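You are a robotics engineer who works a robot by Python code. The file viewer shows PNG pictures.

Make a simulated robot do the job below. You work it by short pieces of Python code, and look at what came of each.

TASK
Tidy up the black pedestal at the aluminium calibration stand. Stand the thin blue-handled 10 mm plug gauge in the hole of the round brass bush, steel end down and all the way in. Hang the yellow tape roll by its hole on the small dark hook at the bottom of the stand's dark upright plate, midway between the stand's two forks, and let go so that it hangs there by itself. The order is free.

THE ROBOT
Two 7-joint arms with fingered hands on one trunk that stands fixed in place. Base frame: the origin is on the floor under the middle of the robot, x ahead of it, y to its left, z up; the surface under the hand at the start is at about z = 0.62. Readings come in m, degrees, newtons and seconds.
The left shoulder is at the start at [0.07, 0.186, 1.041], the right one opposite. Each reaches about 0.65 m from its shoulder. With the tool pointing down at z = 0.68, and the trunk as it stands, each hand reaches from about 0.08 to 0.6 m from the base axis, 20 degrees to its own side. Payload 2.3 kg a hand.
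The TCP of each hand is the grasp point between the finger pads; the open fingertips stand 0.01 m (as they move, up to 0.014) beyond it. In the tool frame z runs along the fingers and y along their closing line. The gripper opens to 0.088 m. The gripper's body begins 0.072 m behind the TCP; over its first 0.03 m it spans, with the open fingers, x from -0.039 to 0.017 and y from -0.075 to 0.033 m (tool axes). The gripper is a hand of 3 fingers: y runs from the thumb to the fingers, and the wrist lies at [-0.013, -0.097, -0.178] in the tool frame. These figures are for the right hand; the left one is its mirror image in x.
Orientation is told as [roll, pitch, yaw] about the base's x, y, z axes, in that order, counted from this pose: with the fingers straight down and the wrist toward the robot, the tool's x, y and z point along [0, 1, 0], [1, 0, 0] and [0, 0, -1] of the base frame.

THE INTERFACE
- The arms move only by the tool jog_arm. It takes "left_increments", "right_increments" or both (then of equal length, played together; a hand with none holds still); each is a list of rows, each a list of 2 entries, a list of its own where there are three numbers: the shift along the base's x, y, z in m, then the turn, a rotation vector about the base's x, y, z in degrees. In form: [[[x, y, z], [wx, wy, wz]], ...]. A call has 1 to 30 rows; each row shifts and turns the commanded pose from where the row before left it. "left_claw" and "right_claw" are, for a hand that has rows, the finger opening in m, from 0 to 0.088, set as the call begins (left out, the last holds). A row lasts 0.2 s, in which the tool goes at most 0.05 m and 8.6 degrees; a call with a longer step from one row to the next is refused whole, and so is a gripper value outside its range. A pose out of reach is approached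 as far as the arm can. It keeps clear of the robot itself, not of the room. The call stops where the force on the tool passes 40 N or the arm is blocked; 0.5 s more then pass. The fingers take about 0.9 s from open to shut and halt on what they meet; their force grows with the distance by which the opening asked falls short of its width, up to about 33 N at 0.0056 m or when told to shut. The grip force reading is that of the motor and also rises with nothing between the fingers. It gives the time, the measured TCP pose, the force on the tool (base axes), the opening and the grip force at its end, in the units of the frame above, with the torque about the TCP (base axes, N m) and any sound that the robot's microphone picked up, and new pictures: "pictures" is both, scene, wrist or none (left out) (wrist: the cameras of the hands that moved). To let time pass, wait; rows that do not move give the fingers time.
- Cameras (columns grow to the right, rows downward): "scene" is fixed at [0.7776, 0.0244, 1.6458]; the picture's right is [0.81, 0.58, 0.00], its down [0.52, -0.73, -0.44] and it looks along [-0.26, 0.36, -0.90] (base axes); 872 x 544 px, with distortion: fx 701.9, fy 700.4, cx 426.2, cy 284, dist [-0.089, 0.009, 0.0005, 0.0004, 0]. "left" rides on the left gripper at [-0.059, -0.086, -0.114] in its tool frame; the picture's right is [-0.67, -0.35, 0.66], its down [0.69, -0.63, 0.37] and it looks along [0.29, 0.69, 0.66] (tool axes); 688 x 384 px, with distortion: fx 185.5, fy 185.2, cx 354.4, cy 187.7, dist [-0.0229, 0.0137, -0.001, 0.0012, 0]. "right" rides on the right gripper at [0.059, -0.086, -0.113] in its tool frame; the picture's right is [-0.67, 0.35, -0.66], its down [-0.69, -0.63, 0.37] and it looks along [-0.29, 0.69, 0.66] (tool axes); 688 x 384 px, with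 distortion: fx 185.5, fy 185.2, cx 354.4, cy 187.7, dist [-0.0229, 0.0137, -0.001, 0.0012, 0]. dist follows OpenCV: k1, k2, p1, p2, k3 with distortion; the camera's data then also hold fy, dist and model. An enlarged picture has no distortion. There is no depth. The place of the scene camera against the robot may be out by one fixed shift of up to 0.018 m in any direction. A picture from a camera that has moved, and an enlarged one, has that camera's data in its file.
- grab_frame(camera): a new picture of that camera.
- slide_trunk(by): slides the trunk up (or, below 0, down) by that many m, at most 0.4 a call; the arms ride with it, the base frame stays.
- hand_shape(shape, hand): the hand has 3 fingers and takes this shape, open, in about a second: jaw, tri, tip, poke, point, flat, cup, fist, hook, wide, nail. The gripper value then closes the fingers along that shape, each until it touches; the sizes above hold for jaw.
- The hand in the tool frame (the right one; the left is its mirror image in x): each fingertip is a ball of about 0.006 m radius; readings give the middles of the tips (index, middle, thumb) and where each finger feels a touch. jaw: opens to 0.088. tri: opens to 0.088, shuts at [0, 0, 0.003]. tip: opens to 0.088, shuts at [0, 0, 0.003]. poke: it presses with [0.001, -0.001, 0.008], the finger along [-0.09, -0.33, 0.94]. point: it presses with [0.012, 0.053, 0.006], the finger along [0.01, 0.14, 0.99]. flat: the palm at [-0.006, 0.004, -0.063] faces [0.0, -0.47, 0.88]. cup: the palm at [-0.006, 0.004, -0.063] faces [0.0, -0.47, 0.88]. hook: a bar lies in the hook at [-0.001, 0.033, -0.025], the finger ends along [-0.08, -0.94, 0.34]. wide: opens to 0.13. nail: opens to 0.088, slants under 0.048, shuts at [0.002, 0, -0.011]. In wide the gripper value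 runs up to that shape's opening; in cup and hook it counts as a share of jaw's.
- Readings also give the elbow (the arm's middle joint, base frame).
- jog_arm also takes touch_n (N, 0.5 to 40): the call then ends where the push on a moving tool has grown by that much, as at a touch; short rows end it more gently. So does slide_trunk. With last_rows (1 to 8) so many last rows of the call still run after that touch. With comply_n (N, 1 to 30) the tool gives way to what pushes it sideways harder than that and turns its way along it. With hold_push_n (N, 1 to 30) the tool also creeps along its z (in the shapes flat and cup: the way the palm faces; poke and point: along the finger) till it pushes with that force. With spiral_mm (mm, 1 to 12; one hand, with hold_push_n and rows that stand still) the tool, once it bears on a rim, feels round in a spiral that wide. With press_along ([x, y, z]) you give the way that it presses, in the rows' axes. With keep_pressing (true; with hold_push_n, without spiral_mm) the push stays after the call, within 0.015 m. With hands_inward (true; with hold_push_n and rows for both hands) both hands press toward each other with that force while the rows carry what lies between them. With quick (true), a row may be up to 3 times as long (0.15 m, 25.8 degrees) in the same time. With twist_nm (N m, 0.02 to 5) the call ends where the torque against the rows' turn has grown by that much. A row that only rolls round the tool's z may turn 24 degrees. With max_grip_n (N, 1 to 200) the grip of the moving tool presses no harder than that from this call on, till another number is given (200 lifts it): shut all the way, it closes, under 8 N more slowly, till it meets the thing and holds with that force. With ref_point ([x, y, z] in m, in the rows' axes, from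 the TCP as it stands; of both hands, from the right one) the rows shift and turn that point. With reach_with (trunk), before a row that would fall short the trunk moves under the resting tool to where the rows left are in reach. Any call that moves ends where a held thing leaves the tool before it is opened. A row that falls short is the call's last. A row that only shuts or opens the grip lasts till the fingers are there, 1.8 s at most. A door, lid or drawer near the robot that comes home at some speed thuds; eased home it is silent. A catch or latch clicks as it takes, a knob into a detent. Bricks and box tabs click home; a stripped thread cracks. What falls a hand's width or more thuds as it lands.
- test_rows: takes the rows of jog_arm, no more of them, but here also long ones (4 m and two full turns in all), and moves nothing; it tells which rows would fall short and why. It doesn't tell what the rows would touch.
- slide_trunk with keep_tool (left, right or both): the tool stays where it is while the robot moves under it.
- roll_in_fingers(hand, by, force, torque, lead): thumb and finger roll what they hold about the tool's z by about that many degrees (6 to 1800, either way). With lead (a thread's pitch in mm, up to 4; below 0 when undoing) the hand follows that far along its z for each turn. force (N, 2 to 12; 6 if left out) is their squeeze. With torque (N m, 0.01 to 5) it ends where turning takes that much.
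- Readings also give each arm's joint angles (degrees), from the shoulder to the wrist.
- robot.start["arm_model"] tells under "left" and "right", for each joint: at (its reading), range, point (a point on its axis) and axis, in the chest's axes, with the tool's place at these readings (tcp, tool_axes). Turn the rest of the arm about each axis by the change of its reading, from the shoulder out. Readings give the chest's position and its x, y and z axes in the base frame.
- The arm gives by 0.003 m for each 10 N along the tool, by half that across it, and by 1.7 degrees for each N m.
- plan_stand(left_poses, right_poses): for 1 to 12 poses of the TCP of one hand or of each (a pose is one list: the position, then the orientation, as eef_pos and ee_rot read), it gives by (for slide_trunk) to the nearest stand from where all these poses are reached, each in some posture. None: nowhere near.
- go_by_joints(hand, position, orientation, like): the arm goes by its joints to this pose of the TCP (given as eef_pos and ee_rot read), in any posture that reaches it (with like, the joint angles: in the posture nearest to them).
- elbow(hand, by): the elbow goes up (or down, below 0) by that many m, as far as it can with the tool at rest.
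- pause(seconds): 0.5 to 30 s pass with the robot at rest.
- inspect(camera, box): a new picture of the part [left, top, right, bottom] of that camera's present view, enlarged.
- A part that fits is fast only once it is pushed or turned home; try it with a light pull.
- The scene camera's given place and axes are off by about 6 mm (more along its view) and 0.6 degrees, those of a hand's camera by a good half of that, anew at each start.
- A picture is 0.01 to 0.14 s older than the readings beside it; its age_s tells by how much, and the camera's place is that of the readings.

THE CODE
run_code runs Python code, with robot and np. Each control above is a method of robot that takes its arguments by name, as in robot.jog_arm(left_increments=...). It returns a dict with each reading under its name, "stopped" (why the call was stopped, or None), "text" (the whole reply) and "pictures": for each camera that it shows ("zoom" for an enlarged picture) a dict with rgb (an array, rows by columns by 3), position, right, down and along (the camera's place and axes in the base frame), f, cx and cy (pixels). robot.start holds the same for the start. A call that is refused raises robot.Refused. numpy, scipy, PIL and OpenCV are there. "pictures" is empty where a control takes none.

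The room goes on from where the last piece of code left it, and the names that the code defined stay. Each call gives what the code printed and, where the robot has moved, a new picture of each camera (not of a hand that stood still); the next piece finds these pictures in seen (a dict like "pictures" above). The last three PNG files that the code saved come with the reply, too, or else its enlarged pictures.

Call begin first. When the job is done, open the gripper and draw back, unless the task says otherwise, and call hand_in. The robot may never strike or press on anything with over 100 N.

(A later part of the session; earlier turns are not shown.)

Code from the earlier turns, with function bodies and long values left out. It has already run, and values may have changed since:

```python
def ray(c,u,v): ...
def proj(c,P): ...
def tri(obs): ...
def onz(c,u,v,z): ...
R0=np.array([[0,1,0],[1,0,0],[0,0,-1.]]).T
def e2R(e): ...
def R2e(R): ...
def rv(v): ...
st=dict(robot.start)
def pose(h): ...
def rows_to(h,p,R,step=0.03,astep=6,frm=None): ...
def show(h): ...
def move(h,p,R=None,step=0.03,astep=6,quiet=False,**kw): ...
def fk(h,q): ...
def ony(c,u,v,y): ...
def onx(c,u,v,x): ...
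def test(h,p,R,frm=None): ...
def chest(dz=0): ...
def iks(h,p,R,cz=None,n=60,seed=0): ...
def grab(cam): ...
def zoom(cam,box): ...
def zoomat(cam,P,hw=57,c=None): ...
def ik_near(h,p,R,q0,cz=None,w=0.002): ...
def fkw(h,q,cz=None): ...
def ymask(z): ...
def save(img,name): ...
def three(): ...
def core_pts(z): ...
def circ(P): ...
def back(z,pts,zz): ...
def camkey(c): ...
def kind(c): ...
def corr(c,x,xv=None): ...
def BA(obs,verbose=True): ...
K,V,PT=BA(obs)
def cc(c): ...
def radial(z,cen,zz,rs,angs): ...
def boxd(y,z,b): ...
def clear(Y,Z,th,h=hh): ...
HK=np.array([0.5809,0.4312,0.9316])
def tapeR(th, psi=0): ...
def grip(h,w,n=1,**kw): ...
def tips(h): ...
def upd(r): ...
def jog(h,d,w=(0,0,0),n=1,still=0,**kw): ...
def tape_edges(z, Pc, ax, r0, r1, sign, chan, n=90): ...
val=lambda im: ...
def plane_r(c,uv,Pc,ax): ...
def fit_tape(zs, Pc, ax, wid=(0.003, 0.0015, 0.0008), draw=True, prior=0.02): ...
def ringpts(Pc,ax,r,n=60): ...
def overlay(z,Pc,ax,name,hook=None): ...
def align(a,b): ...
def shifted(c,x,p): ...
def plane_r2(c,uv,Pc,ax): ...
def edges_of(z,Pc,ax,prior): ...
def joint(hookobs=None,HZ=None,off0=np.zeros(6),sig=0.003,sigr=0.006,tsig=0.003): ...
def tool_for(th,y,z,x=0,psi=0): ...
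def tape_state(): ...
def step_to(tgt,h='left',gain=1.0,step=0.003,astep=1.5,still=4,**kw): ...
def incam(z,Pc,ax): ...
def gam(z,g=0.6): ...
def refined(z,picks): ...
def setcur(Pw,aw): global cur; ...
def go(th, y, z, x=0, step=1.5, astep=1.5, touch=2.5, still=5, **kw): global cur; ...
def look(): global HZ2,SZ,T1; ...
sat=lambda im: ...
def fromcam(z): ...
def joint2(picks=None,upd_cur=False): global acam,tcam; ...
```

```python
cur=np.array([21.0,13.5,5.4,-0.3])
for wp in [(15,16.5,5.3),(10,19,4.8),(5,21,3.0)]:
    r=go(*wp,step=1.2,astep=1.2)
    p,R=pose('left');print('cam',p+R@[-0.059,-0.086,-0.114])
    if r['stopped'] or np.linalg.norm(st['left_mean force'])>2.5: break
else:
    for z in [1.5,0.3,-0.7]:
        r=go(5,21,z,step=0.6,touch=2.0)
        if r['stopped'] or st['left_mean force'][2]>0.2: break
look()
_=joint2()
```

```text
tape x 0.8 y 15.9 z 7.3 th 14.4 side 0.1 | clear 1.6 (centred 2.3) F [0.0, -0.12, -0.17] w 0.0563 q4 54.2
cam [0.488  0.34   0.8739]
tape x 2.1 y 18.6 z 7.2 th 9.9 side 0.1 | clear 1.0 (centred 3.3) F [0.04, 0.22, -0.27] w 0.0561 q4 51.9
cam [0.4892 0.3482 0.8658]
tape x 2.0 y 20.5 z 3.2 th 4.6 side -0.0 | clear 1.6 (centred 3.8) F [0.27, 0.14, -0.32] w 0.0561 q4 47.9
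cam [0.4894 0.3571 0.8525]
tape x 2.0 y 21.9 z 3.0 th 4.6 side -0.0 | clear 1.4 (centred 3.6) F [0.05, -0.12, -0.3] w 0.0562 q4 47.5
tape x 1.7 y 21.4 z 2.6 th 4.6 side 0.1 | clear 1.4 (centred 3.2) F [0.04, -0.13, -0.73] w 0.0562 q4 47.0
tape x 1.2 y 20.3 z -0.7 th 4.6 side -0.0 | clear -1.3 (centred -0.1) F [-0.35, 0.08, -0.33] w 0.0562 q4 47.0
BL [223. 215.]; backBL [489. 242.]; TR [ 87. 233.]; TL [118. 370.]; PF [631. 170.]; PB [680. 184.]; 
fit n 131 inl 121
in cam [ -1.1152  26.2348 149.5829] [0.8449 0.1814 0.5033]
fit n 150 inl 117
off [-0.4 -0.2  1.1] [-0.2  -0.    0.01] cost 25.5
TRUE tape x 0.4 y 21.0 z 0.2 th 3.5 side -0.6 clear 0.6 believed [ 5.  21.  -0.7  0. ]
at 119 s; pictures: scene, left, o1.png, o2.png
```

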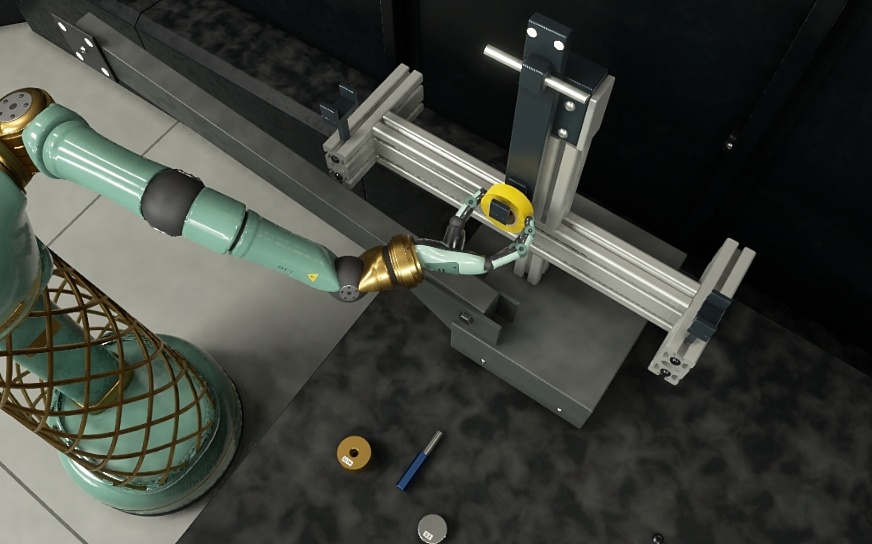

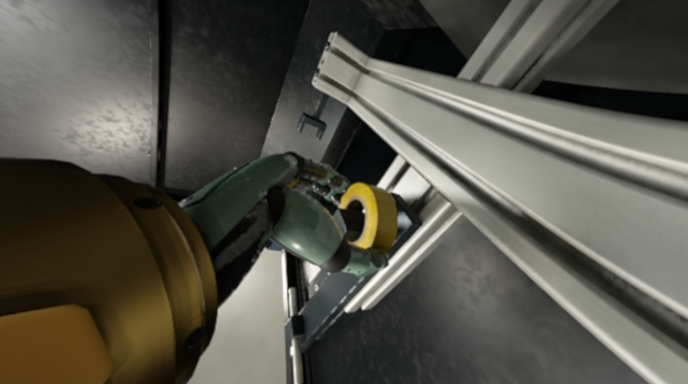

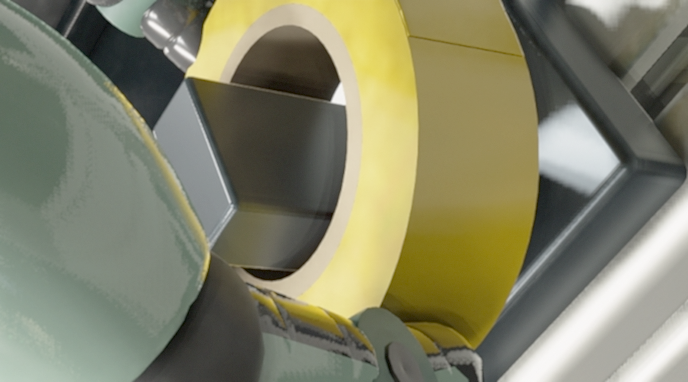

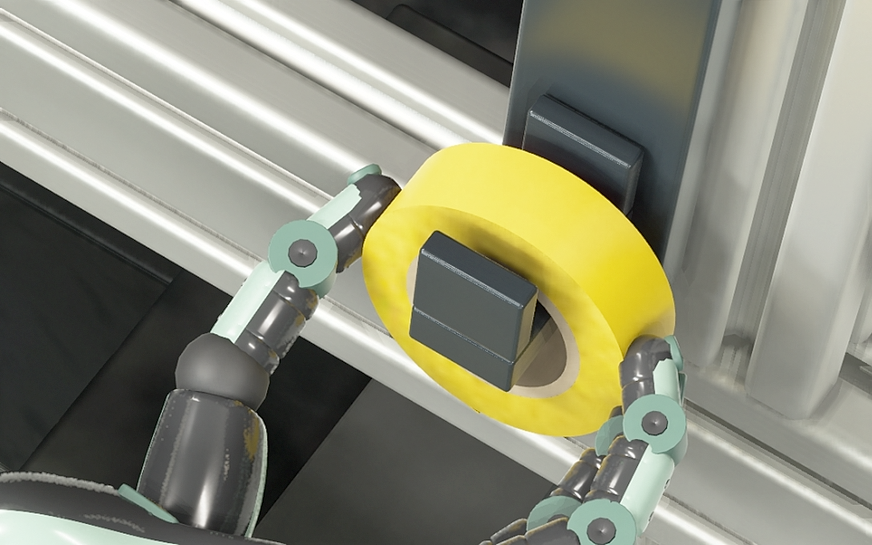

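```python
go(5,21,-1.5,step=0.6,touch=2.0)
grip('left',0.066,3);show('left')
grip('left',0.085,3);show('left');print(st.get('left_touch'))
jog('left',[-0.002,-0.03,0.004],n=6,touch_n=3);show('left')
jog('left',[-0.02,-0.05,0.02],n=5);show('left')
upd(robot.pause(seconds=2))
SZ=zoomat('scene',HK+[0,0,0.02],73)
HZ2=zoomat('left',HK+[0,0.02,0.0],57)
```

```text
tape x 1.2 y 20.2 z -0.7 th 4.6 side -0.0 | clear -1.3 (centred -0.1) F [0.22, 0.04, -0.35] w 0.0562 q4 47.0
left pos [0.5826, 0.4478, 0.9323] rot [103.9, 1.1, -3.2] F [0.3, -0.8, -0.1] T [-0.01, -0.01, -0.03] w 0.0665 gf 0.1 q [97.0, 3.5, -25.6, 46.4, -118.7, -50.2, 55.8] elb [0.2982, 0.2094, 1.0096] stopped None
left pos [0.5826, 0.4478, 0.9323] rot [103.9, 1.1, -3.2] F [0.3, 0.1, -0.6] T [0.0, 0.01, 0.03] w 0.0811 gf 0.0 q [97.0, 3.5, -25.6, 46.4, -118.7, -50.2, 55.8] elb [0.2982, 0.2094, 1.0096] stopped None
None
left pos [0.5794, 0.4191, 0.9363] rot [103.9, 1.1, -3.3] F [-1.1, 0.2, -0.7] T [0.03, -0.03, -0.01] w 0.0811 gf 0.1 q [100.5, -1.9, -24.9, 53.9, -117.1, -53.6, 56.4] elb [0.3003, 0.1886, 1.0241] stopped None
left pos [0.5616, 0.3687, 0.9565] rot [104.0, 1.2, -3.3] F [0.3, -0.5, -0.1] T [-0.01, 0.02, -0.03] w 0.0811 gf 0.1 q [110.3, -10.8, -20.5, 70.5, -115.8, -59.9, 58.3] elb [0.2897, 0.15, 1.063] stopped None
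at 130 s; pictures: scene, left, 216_zoom.png, 218_zoom.png
```

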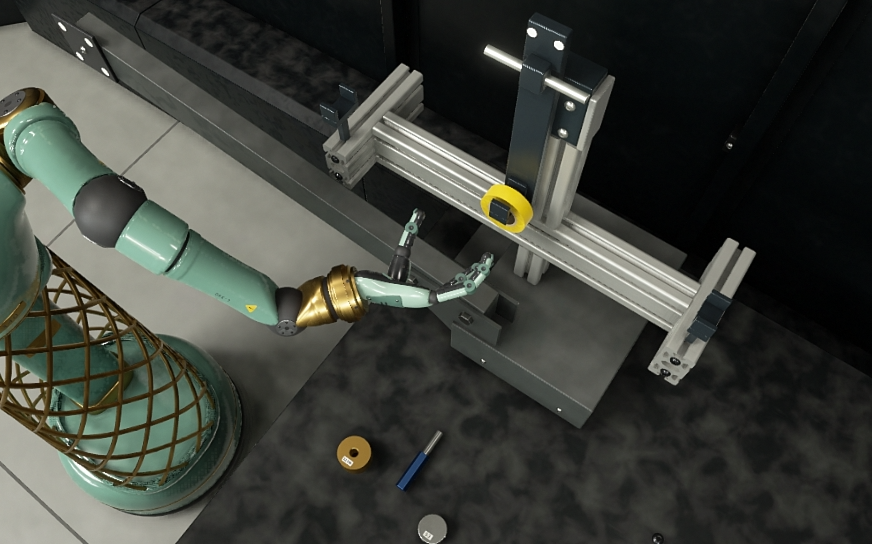

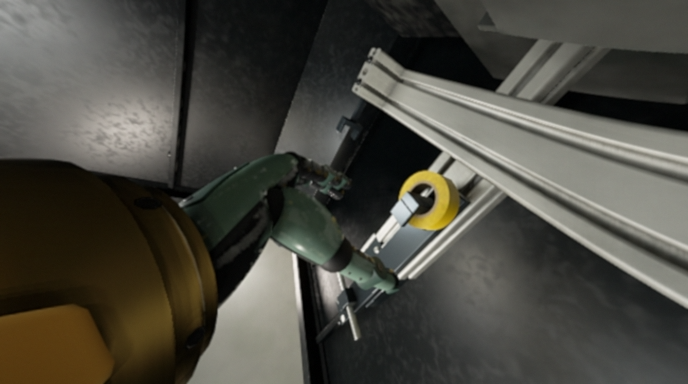

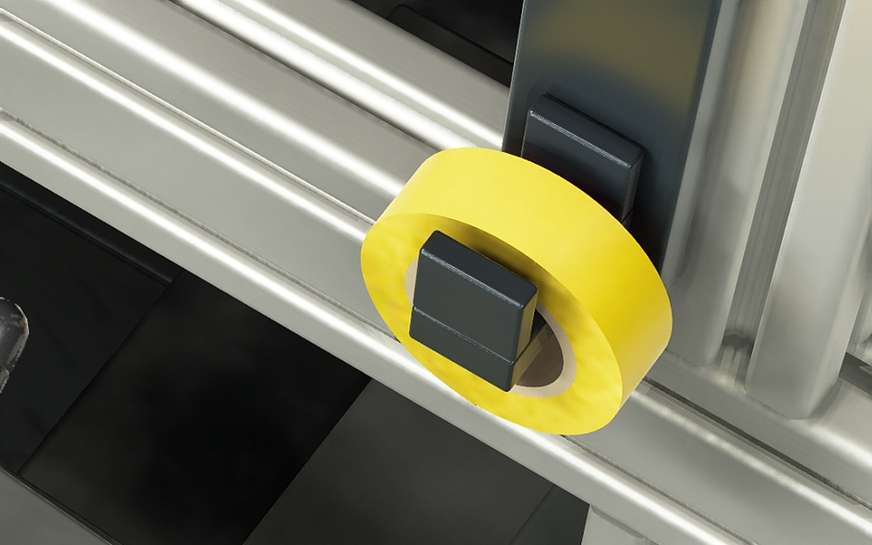

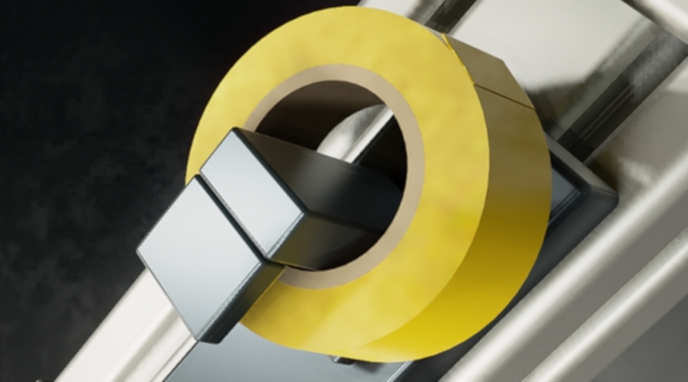

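```python
Rq=rv([5,0,0])@rv([0,-11,0])@R0
r=test('left',[0.55,0.30,0.97],[60,-4,-3])
move('left',[0.55,0.30,0.97],[60,-4,-3],step=0.02,astep=5)
r=test('left',[0.55,0.21,0.97],Rq)
if 'fall short' not in r['text']:
    move('left',[0.55,0.21,0.97],Rq,step=0.02,astep=5)
    upd(robot.slide_trunk(by=-0.11));show('left');show('right');print(st['chest position'])
```

```text
every row is in reach
left fingertips at the last pose, as now bent (base frame): [[0.597, 0.297, 0.968], [0.596, 0.305, 0.979], [0.501, 0.304, 0.966]]
left pos [0.5482, 0.2992, 0.9705] rot [60.0, -4.0, -3.2] F [0.5, 1.2, 0.2] T [-0.01, 0.0, 0.02] w 0.0811 gf 0.2 q [137.9, -4.0, 1.9, 79.2, -90.1, -43.8, 46.7] elb [0.2405, 0.1697, 1.1564] stopped None
every row is in reach
left fingertips at the last pose, as now bent (base frame): [[0.598, 0.206, 0.975], [0.598, 0.22, 0.975], [0.504, 0.212, 0.958]]
left pos [0.5499, 0.2118, 0.9707] rot [5.0, -10.5, -0.6] F [-0.4, -0.3, -0.6] T [-0.05, -0.01, -0.01] w 0.0811 gf 0.1 q [143.5, 22.2, 24.8, 77.5, -63.3, -34.2, 35.0] elb [0.2161, 0.264, 1.1608] stopped None
left pos [0.5499, 0.214, 0.8615] rot [5.1, -10.5, -0.7] F [0.2, 0.8, -1.2] T [0.06, 0.0, -0.02] w 0.0811 gf 0.0 q [143.4, 22.4, 24.7, 77.7, -63.7, -34.0, 35.2] elb [0.2148, 0.2649, 1.0541] stopped None
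right pos [0.3772, -0.1987, 0.8677] rot [0.0, 0.1, 0.1] F [0.0, -0.4, 0.1] T [-0.01, -0.01, -0.01] w 0.0874 gf 0.0 q [154.1, 58.6, 56.8, 120.6, 97.2, 74.9, -123.1] elb [0.1396, -0.3717, 1.0076] stopped None
[0.0041, -0.0, 0.8935]
at 136 s; pictures: scene, right, left
```

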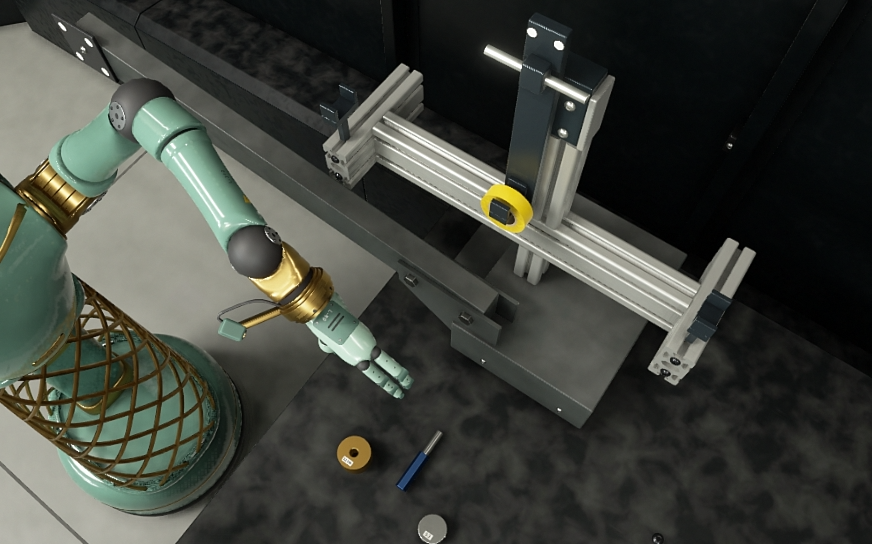

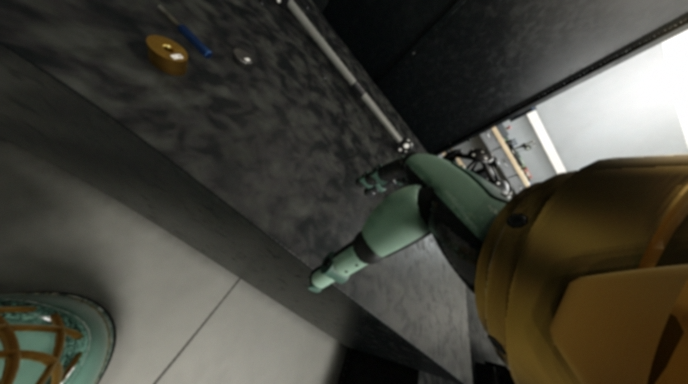

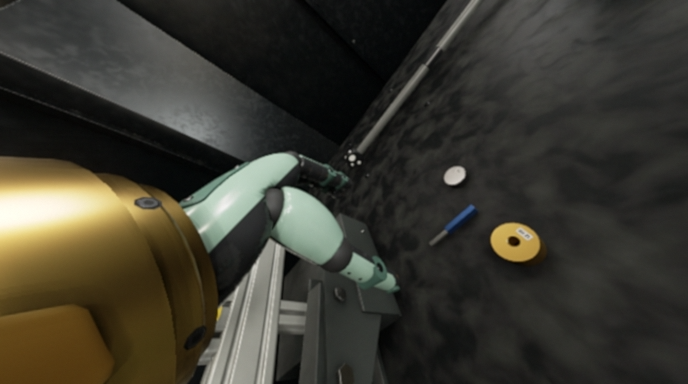

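```python
upd(robot.slide_trunk(by=-0.095));show('left');print(st['chest position'])
GP=np.array([0.629,0.179,0.630])
r=test('left',GP,Rq)
move('left',[0.615,0.179,0.68],Rq,step=0.015,left_claw=0.036,touch_n=5)
print(tips('left')-pose('left')[0],st['left_fingertips'])
c=grab('left')
J1=zoomat('left',[0.629,0.195,0.627],65,c)
for k in ['FB','NB','MB','FF','NF','MF','pin']: print(k,proj(cc(J1),PT[k]).round(0),end='; ')
J2=zoom('scene',[300,380,480,544])
```

```text
left pos [0.5499, 0.213, 0.7658] rot [5.1, -10.5, -0.7] F [-0.5, -0.2, 0.5] T [-0.04, -0.04, -0.03] w 0.0811 gf 0.1 q [143.4, 22.4, 24.9, 77.4, -63.6, -34.3, 35.0] elb [0.2163, 0.2665, 0.9572] stopped None
[0.0033, -0.0007, 0.7971]
every row is in reach
left fingertips at the last pose, as now bent (base frame): [[0.678, 0.172, 0.635], [0.678, 0.186, 0.636], [0.584, 0.179, 0.618]]
left pos [0.6155, 0.1786, 0.6788] rot [5.0, -11.3, -0.9] F [-1.1, -0.9, 0.1] T [-0.03, -0.01, 0.01] w 0.0367 gf 0.1 q [118.6, 11.0, 26.2, 53.9, -61.8, -27.4, 35.3] elb [0.2762, 0.2206, 0.8879] stopped None
[[ 0.0244 -0.0046  0.0009]
 [ 0.0245  0.0088  0.0021]
 [-0.0239  0.0001 -0.0075]] [[-0.0045, 0.0242, 0.0035], [0.0089, 0.0243, 0.0035], [-0.0005, -0.0249, 0.0026]]
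FB [458.   8.]; NB [481.  38.]; MB [521.  70.]; FF [257. 209.]; NF [273. 243.]; MF [303. 273.]; pin [165. 350.];
at 143 s; pictures: scene, right, left, 230_zoom.png, 231_zoom.png
```

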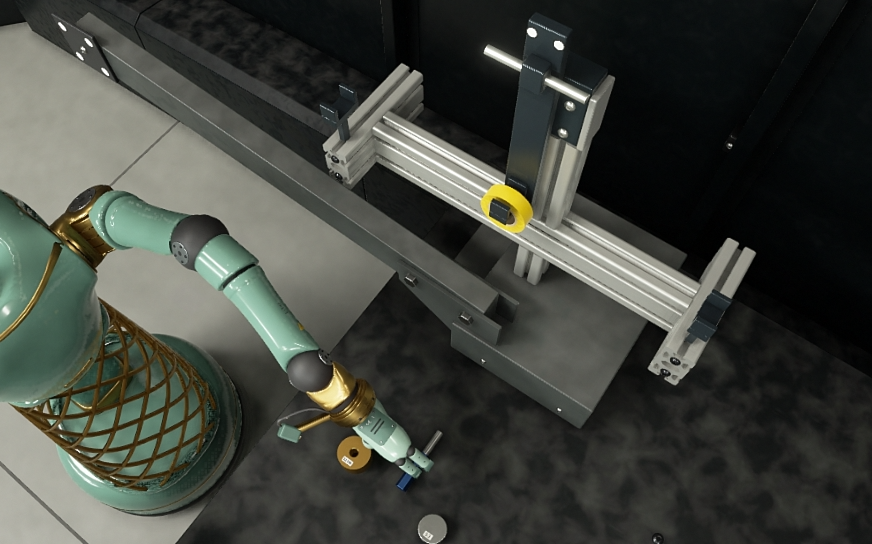

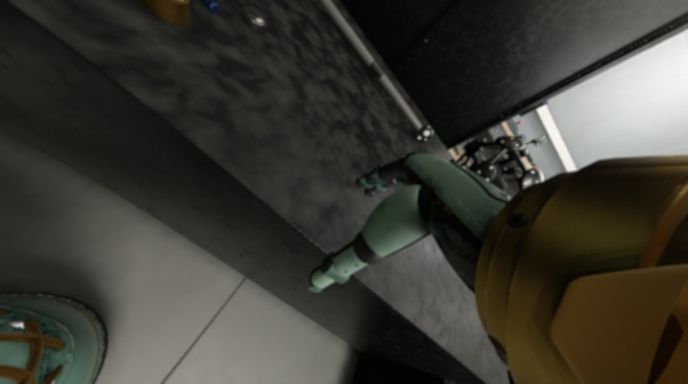

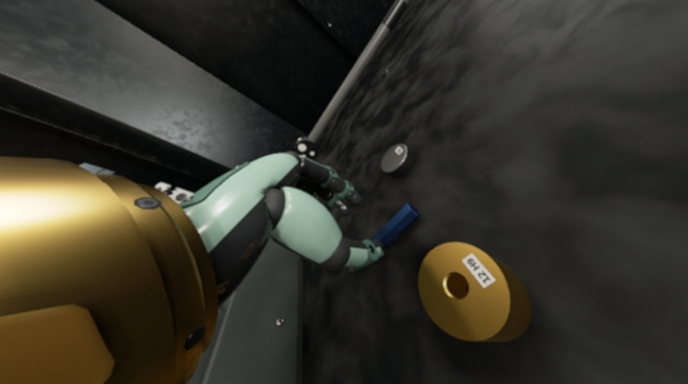

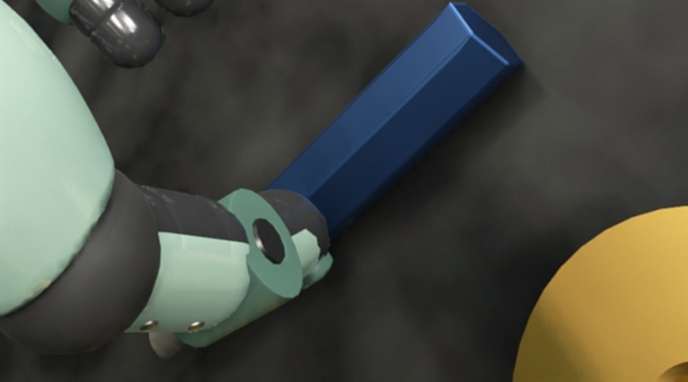

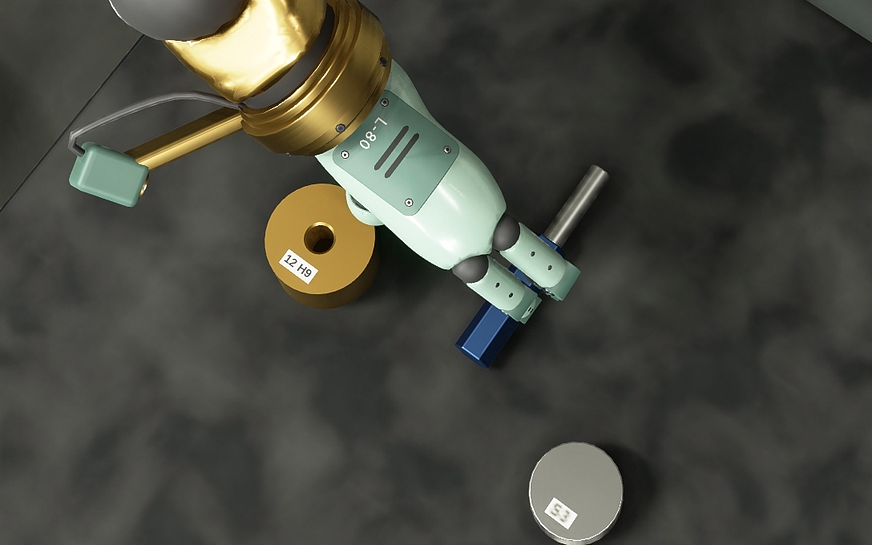

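```python
move('left',[0.6288,0.179,0.652],Rq,step=0.006,left_claw=0.030,touch_n=3)
J2=zoom('scene',[330,400,476,520])
J1=zoomat('left',[0.629,0.185,0.627],70)
print(tips('left'))
```

```text
left pos [0.6302, 0.1783, 0.6553] rot [5.2, -10.9, -1.1] F [-0.9, 1.2, -0.3] T [0.01, 0.01, 0.02] w 0.029 gf 0.0 q [109.6, 9.2, 29.5, 42.3, -59.4, -28.8, 29.0] elb [0.2928, 0.2119, 0.8535] stopped None
[[0.6514 0.1731 0.6551]
 [0.6499 0.1874 0.6565]
 [0.6096 0.179  0.6486]]
at 145 s; pictures: scene, left, 234_zoom.png, 236_zoom.png
```

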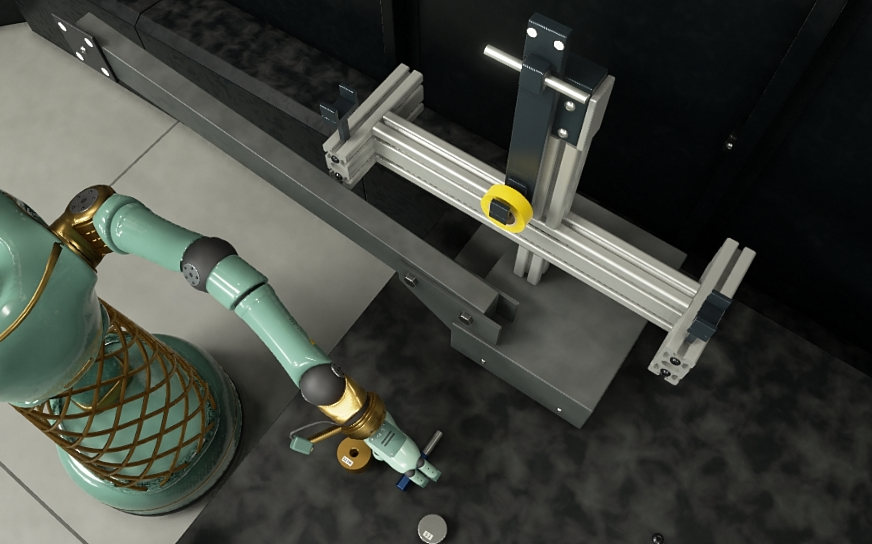

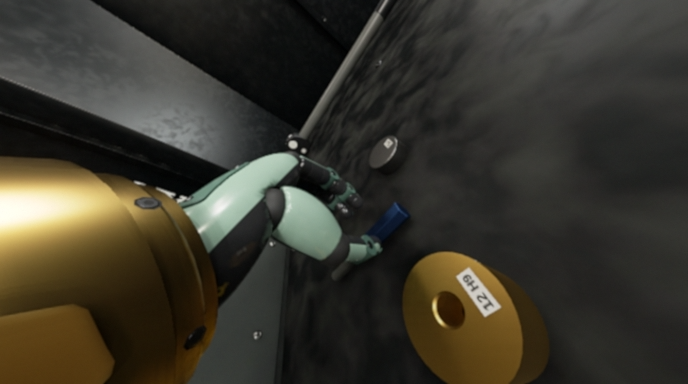

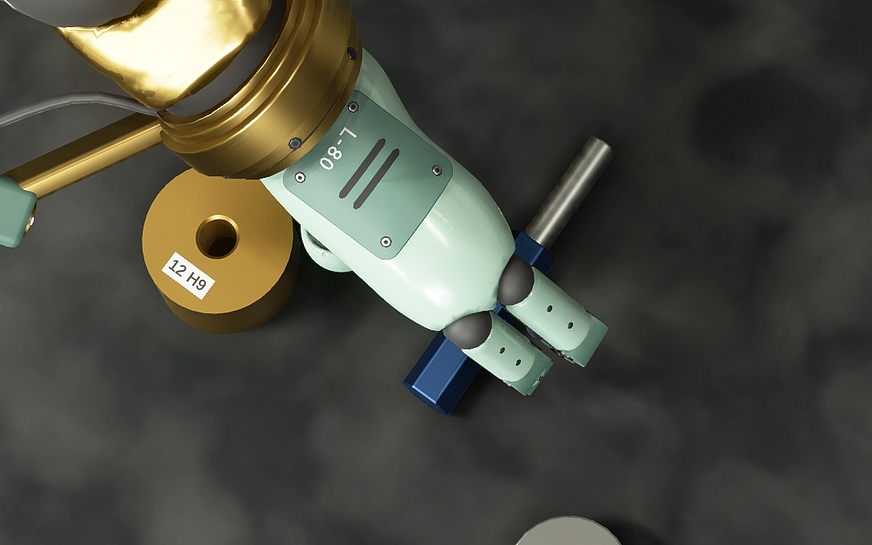

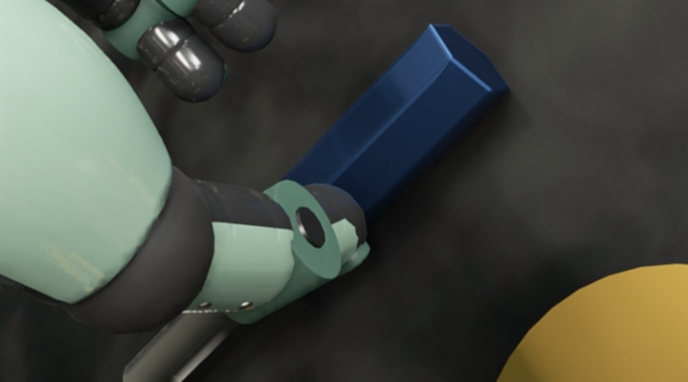

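```python
r=jog('left',[-0.001,0,-0.016],n=5,touch_n=2.5);show('left');print(st.get('left_touch'))
for i in range(6):
    if r['stopped'] or st.get('left_touch'): break
    r=jog('left',[0,0,-0.002],n=2,still=2,touch_n=2.0);print(st['left_eef_pos'],st.get('left_mean force'),st.get('left_touch'))
print(tips('left'))
J1=zoomat('left',[0.629,0.185,0.627],70)
```

```text
left pos [0.6283, 0.1793, 0.6376] rot [5.2, -10.9, -1.1] F [0.0, -0.1, -1.0] T [0.02, -0.03, 0.01] w 0.029 gf 0.0 q [108.4, 8.9, 27.4, 43.6, -60.3, -26.0, 31.7] elb [0.2943, 0.2098, 0.8461] stopped None
None
[0.6282, 0.1773, 0.6339] [0.27, -0.11, -0.31] None
STOP stopped in row 2 (left hand): the force on the tool changed by as much as was asked; the commanded pose now lies on the row's line, as far along as the tool got
[0.6287, 0.1772, 0.6336] None [None, None, [-0.0024, -0.0232, 0.0102]]
[[0.6499 0.172  0.6334]
 [0.6484 0.1863 0.6348]
 [0.6081 0.1779 0.6269]]
at 149 s; pictures: scene, left, 242_zoom.png
```

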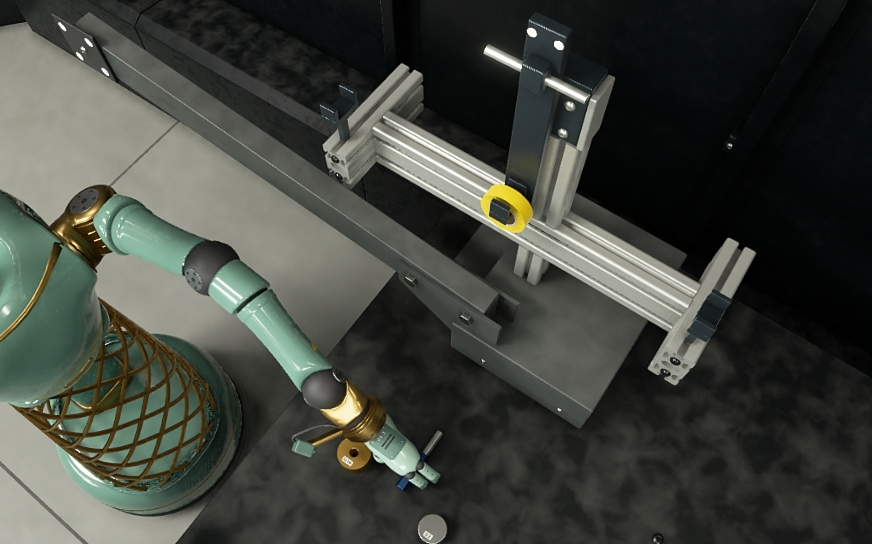

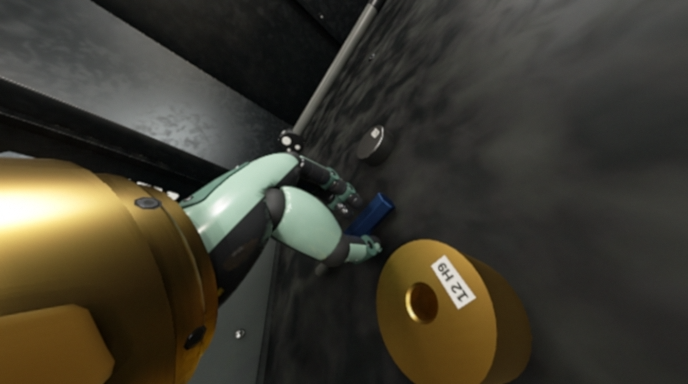

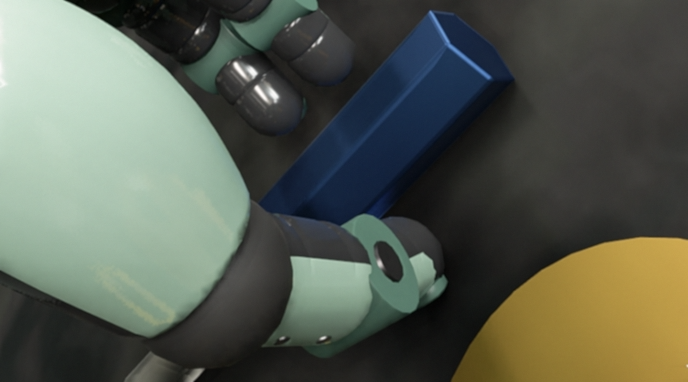

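```python
grip('left',0.019,3);show('left');print(tips('left'),st.get('left_touch'))
r=jog('left',[0,0,-0.002],n=3,still=2,touch_n=2.0);show('left');print(tips('left'),st.get('left_touch'))
grip('left',0.0,5,max_grip_n=6);show('left');print(tips('left'),st.get('left_touch'))
J1=zoomat('left',[0.629,0.185,0.627],70)
J2=zoom('scene',[330,400,476,520])
```

```text
left pos [0.6296, 0.1788, 0.6349] rot [5.2, -10.9, -1.1] F [0.0, 0.1, -0.5] T [-0.04, -0.01, -0.01] w 0.0181 gf 0.0 q [107.9, 8.7, 27.2, 43.3, -60.3, -25.7, 31.9] elb [0.2921, 0.2111, 0.8478] stopped None
[[0.6462 0.1733 0.6342]
 [0.6459 0.1887 0.6342]
 [0.6131 0.1793 0.6287]] None
STOP stopped in row 3 (left hand): the force on the tool changed by as much as was asked; the commanded pose now lies on the row's line, as far along as the tool got
left pos [0.6295, 0.1786, 0.6338] rot [5.2, -10.9, -1.1] F [0.2, 0.0, 0.7] T [0.04, 0.01, -0.01] w 0.0208 gf 0.0 q [107.9, 8.7, 27.0, 43.4, -60.4, -25.5, 32.1] elb [0.2921, 0.2098, 0.848] stopped stopped in row 3 (left hand): the force on the tool changed by as much as was asked; the commanded pose now lies on the row's line, as far along as the tool got
[[0.6461 0.1731 0.6331]
 [0.6458 0.1885 0.6331]
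 [0.614  0.1792 0.629 ]] None
left pos [0.6283, 0.1778, 0.6344] rot [5.2, -10.9, -1.1] F [-0.7, -0.1, 2.4] T [0.0, 0.03, -0.05] w 0.0107 gf 4.8 q [108.1, 8.7, 27.0, 43.6, -60.4, -25.6, 32.1] elb [0.2925, 0.2116, 0.8488] stopped None
[[0.6393 0.1732 0.6335]
 [0.6388 0.1881 0.6337]
 [0.6163 0.1783 0.6303]] [[-0.0051, 0.0063, 0.0056], [0.0087, 0.0061, 0.0054], [0.0001, -0.0091, 0.0058]]
at 153 s; pictures: scene, left, 248_zoom.png, 249_zoom.png
```

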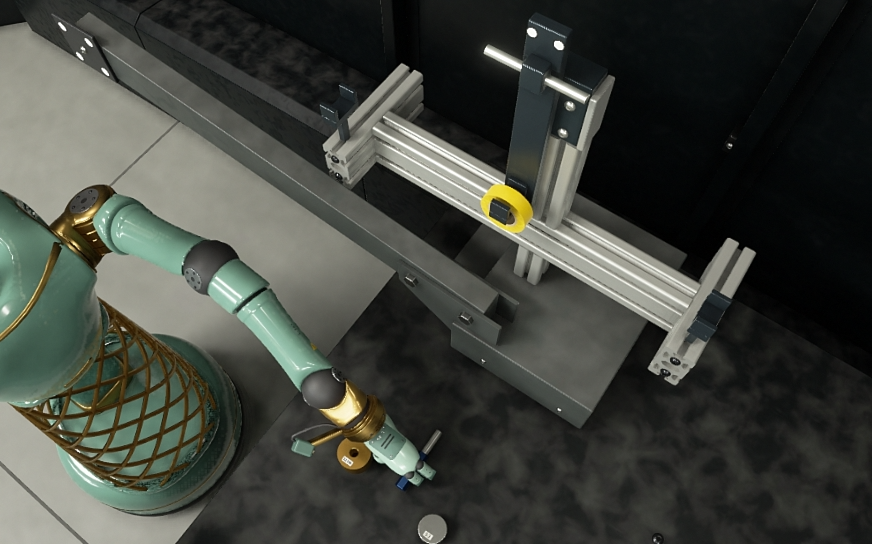

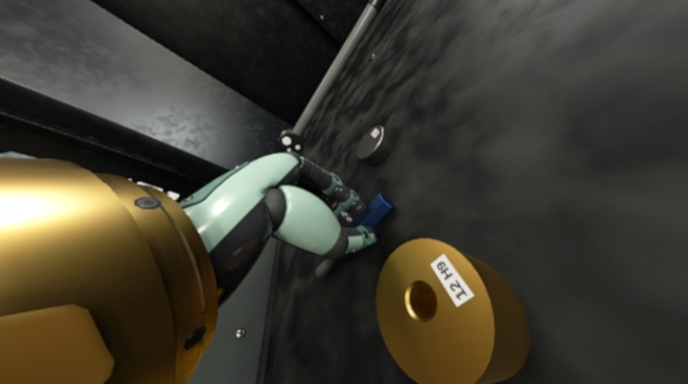

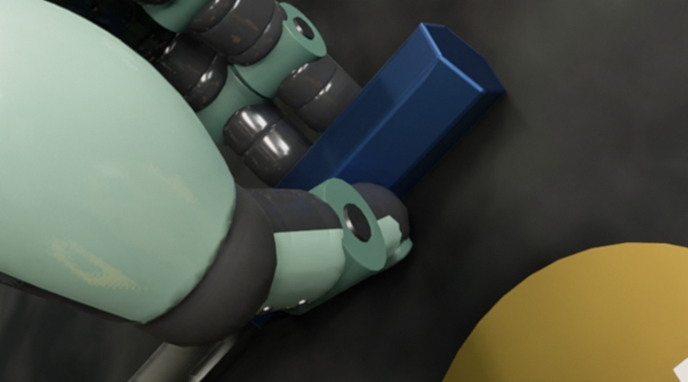

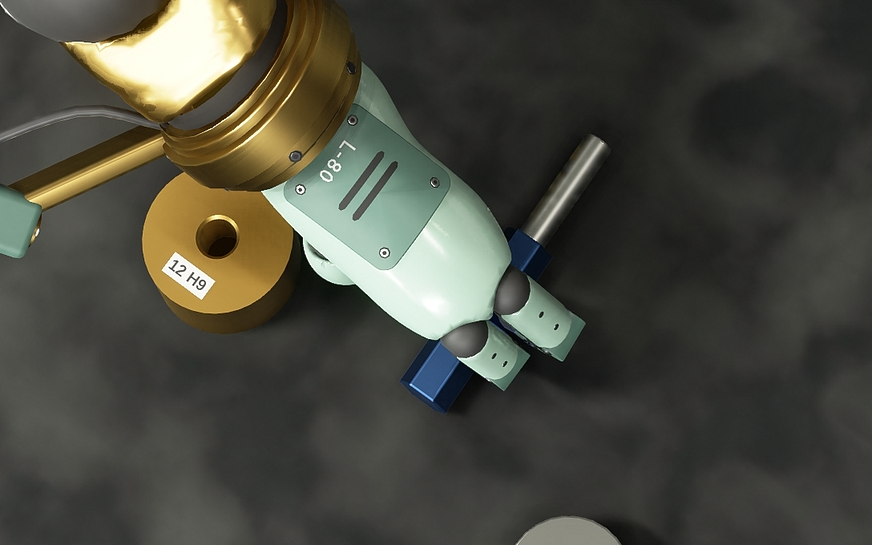

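```python
grip('left',0.021,3);show('left')
for i in range(6):
    r=jog('left',[0,0,-0.001],n=1,still=5,touch_n=6.0);print(st['left_eef_pos'],st.get('left_mean force'),st.get('left_touch'),tips('left')[:,2])
    if r['stopped'] or st['left_mean force'][2]>2.0: break
grip('left',0.0,6,max_grip_n=7);show('left');print(tips('left'),st.get('left_touch'),st.get('left_mean force'))
J1=zoomat('left',[0.629,0.185,0.627],70)
```

```text
left pos [0.6285, 0.1789, 0.6344] rot [5.2, -10.9, -1.1] F [0.2, 0.2, 0.4] T [0.0, -0.04, -0.01] w 0.0206 gf 0.0 q [108.1, 8.7, 26.9, 43.8, -60.4, -25.4, 32.3] elb [0.2925, 0.2116, 0.8488] stopped None
[0.6283, 0.1785, 0.6343] [-0.63, 0.35, 2.87] [None, None, [-0.0029, -0.0201, 0.0101]] [0.6335 0.6341 0.6277]
left pos [0.6289, 0.1773, 0.6335] rot [5.2, -10.9, -1.1] F [0.8, -0.5, 2.5] T [0.01, 0.0, 0.0] w 0.0114 gf 7.3 q [107.5, 8.6, 27.2, 42.8, -60.2, -25.7, 31.7] elb [0.2937, 0.2118, 0.8453] stopped None
[[0.6409 0.1724 0.6333]
 [0.6416 0.1866 0.6333]
 [0.6165 0.1773 0.6298]] [[-0.0049, 0.0074, 0.0046], [0.0091, 0.0065, 0.0052], [-0.0009, -0.0085, 0.0037]] [-0.6, 0.29, 2.73]
at 158 s; pictures: scene, 255_zoom.png
```

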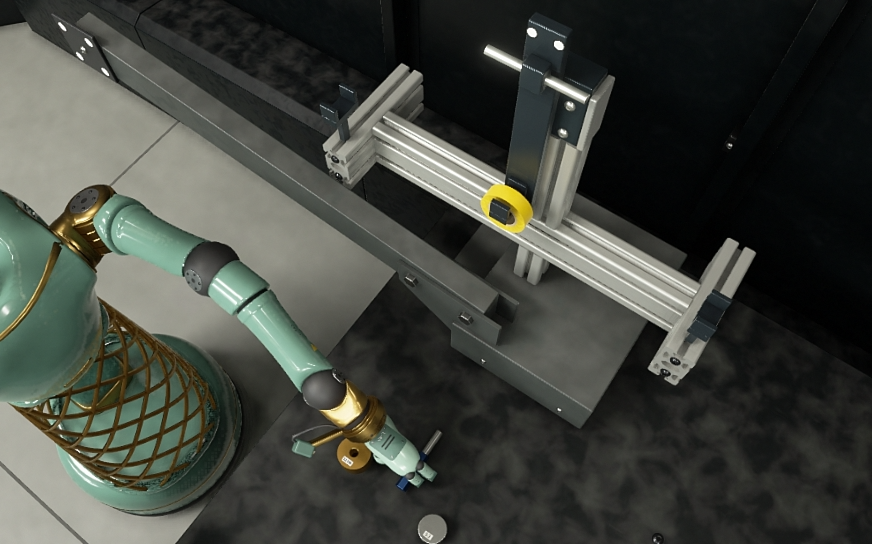

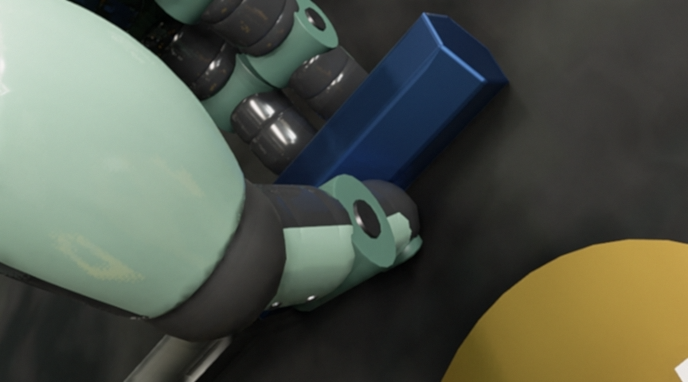

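```python
pG,RG=pose('left')
r=jog('left',[-0.001,0,0.010],n=5,still=4,max_grip_n=9,left_claw=0.0);show('left');print(st['left_fingertips'],st.get('left_touch'),st.get('left_mean force'))
p,R=pose('left')
J1=zoomat('left',p+R@[0.012,0,0.005],95)
upd(robot.pause(seconds=2));print(st['left_gripper_width'],st.get('left_touch'),st.get('left_mean force'))
J1b=zoomat('left',p+R@[0.012,0,0.005],95)
J2=zoom('scene',[330,400,476,520])
```

```text
left pos [0.6282, 0.1779, 0.6424] rot [5.2, -10.9, -1.1] F [0.1, 0.7, 0.8] T [-0.02, 0.02, 0.01] w 0.0079 gf 0.1 q [109.6, 8.8, 27.0, 44.6, -60.0, -26.2, 32.0] elb [0.2909, 0.2124, 0.8534] stopped None
[[-0.0051, 0.006, 0.0021], [0.0094, 0.0079, 0.0023], [0.0, -0.0044, -0.0002]] None [-0.01, 0.28, 0.77]
0.0 None [0.51, -0.13, 2.7]
at 162 s; pictures: scene, left, 259_zoom.png, 262_zoom.png, 263_zoom.png
```

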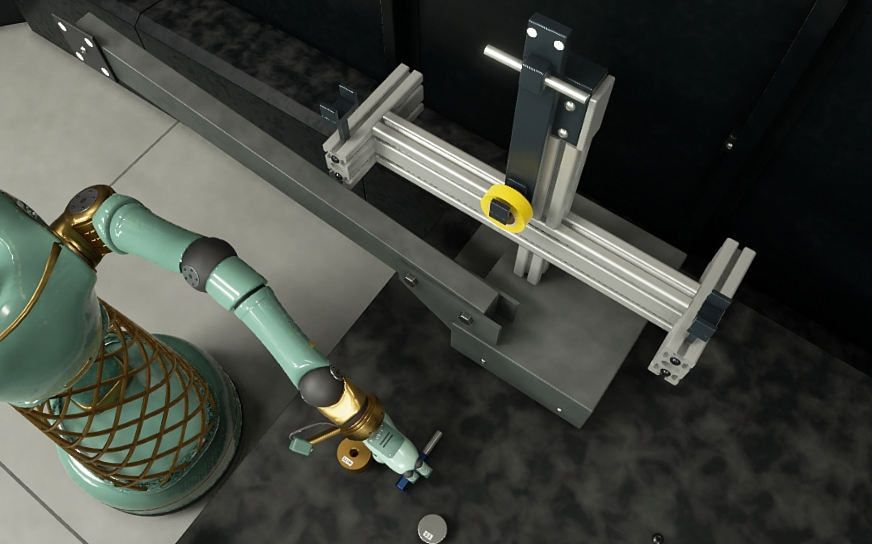

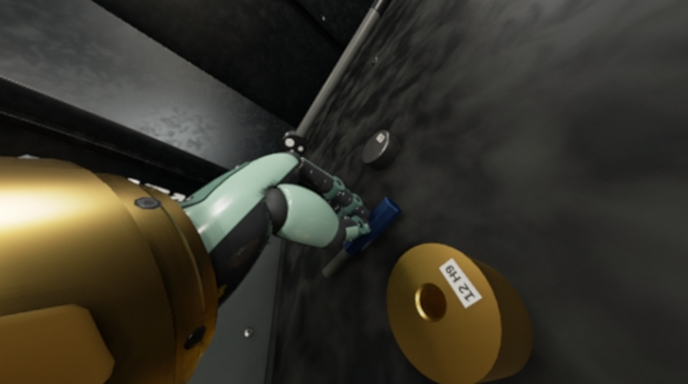

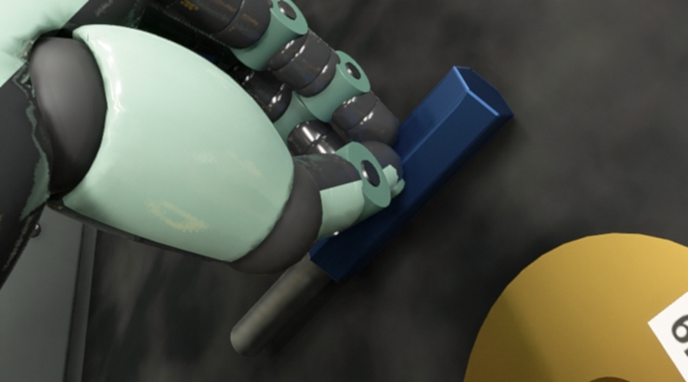

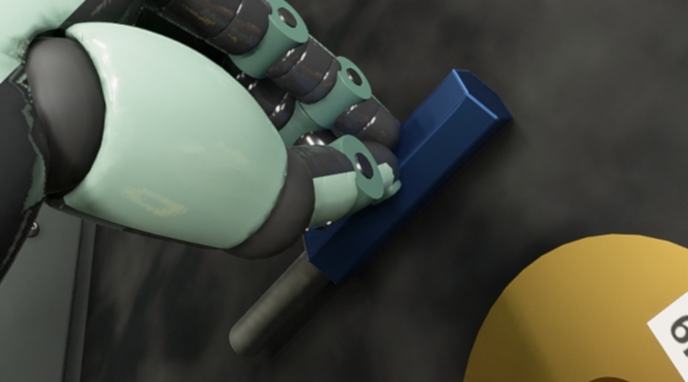

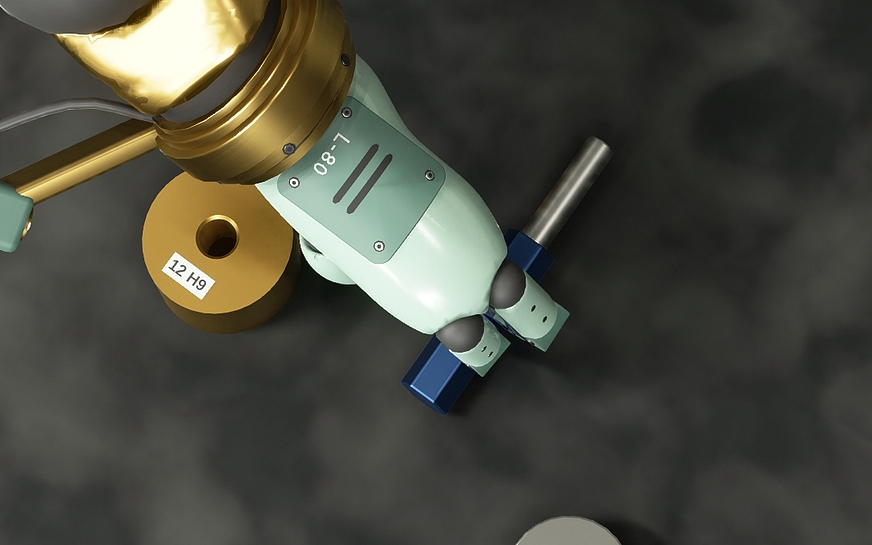

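```python
jog('left',[0,0,0.008],n=2)
grip('left',0.025,3);show('left')
r=jog('left',[0.0005,0,-0.012],n=4,touch_n=4)
for i in range(8):
    r=jog('left',[0,0,-0.001],n=1,still=4,touch_n=6.0);print(st['left_eef_pos'],st.get('left_mean force'),st.get('left_touch'))
    if r['stopped'] or st['left_mean force'][2]>1.5: break
grip('left',0.0,6,max_grip_n=4);show('left');print(tips('left'),st.get('left_touch'),st.get('left_mean force'))
r=jog('left',[-0.010,0.012,0],n=6,still=2,touch_n=8);show('left');print(st.get('left_touch'),st.get('left_mean force'))
J2=zoom('scene',[330,390,476,510])
```

```text
STOP stopped in row 2 (left hand): the held thing left the tool; the commanded pose is now the measured one
left pos [0.6276, 0.1791, 0.6502] rot [5.2, -10.9, -1.1] F [-0.2, 0.0, 0.2] T [-0.02, -0.02, 0.0] w 0.0222 gf 0.1 q [110.4, 9.2, 27.4, 44.8, -59.6, -26.9, 31.2] elb [0.2916, 0.2111, 0.8592] stopped None
[0.6283, 0.1786, 0.6352] [0.22, 0.05, 0.16] None
[0.6275, 0.1794, 0.6348] [-0.47, 0.11, 0.08] None
[0.6275, 0.1794, 0.6348] [0.13, 0.2, 0.24] None
[0.6275, 0.1798, 0.6334] [-0.32, 0.0, 1.96] [None, None, [-0.0034, -0.0208, 0.0094]]
left pos [0.6277, 0.1797, 0.6334] rot [5.2, -10.9, -1.1] F [0.8, 1.0, 2.3] T [-0.01, 0.01, -0.02] w 0.0105 gf 4.4 q [108.4, 8.6, 26.1, 44.3, -59.9, -24.9, 32.5] elb [0.2935, 0.2077, 0.8486] stopped None
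[[0.6381 0.1742 0.6299]
 [0.6386 0.1884 0.6334]
 [0.6137 0.1806 0.6272]] [[-0.0059, 0.0072, 0.0054], [0.0094, 0.0071, 0.0053], [-0.0002, -0.0103, 0.0041]] [0.19, -0.11, 2.36]
left pos [0.6184, 0.1904, 0.6337] rot [5.2, -11.0, -1.1] F [0.8, -1.0, 1.7] T [0.01, -0.01, 0.01] w 0.0104 gf 4.1 q [112.5, 10.6, 21.9, 52.2, -61.7, -20.8, 36.9] elb [0.289, 0.22, 0.8632] stopped None
[[-0.0059, 0.0075, 0.004], [0.009, 0.0067, 0.0049], [-0.0008, -0.0094, 0.005]] [0.46, -1.11, 2.4]
at 174 s; pictures: scene, left, 274_zoom.png
```

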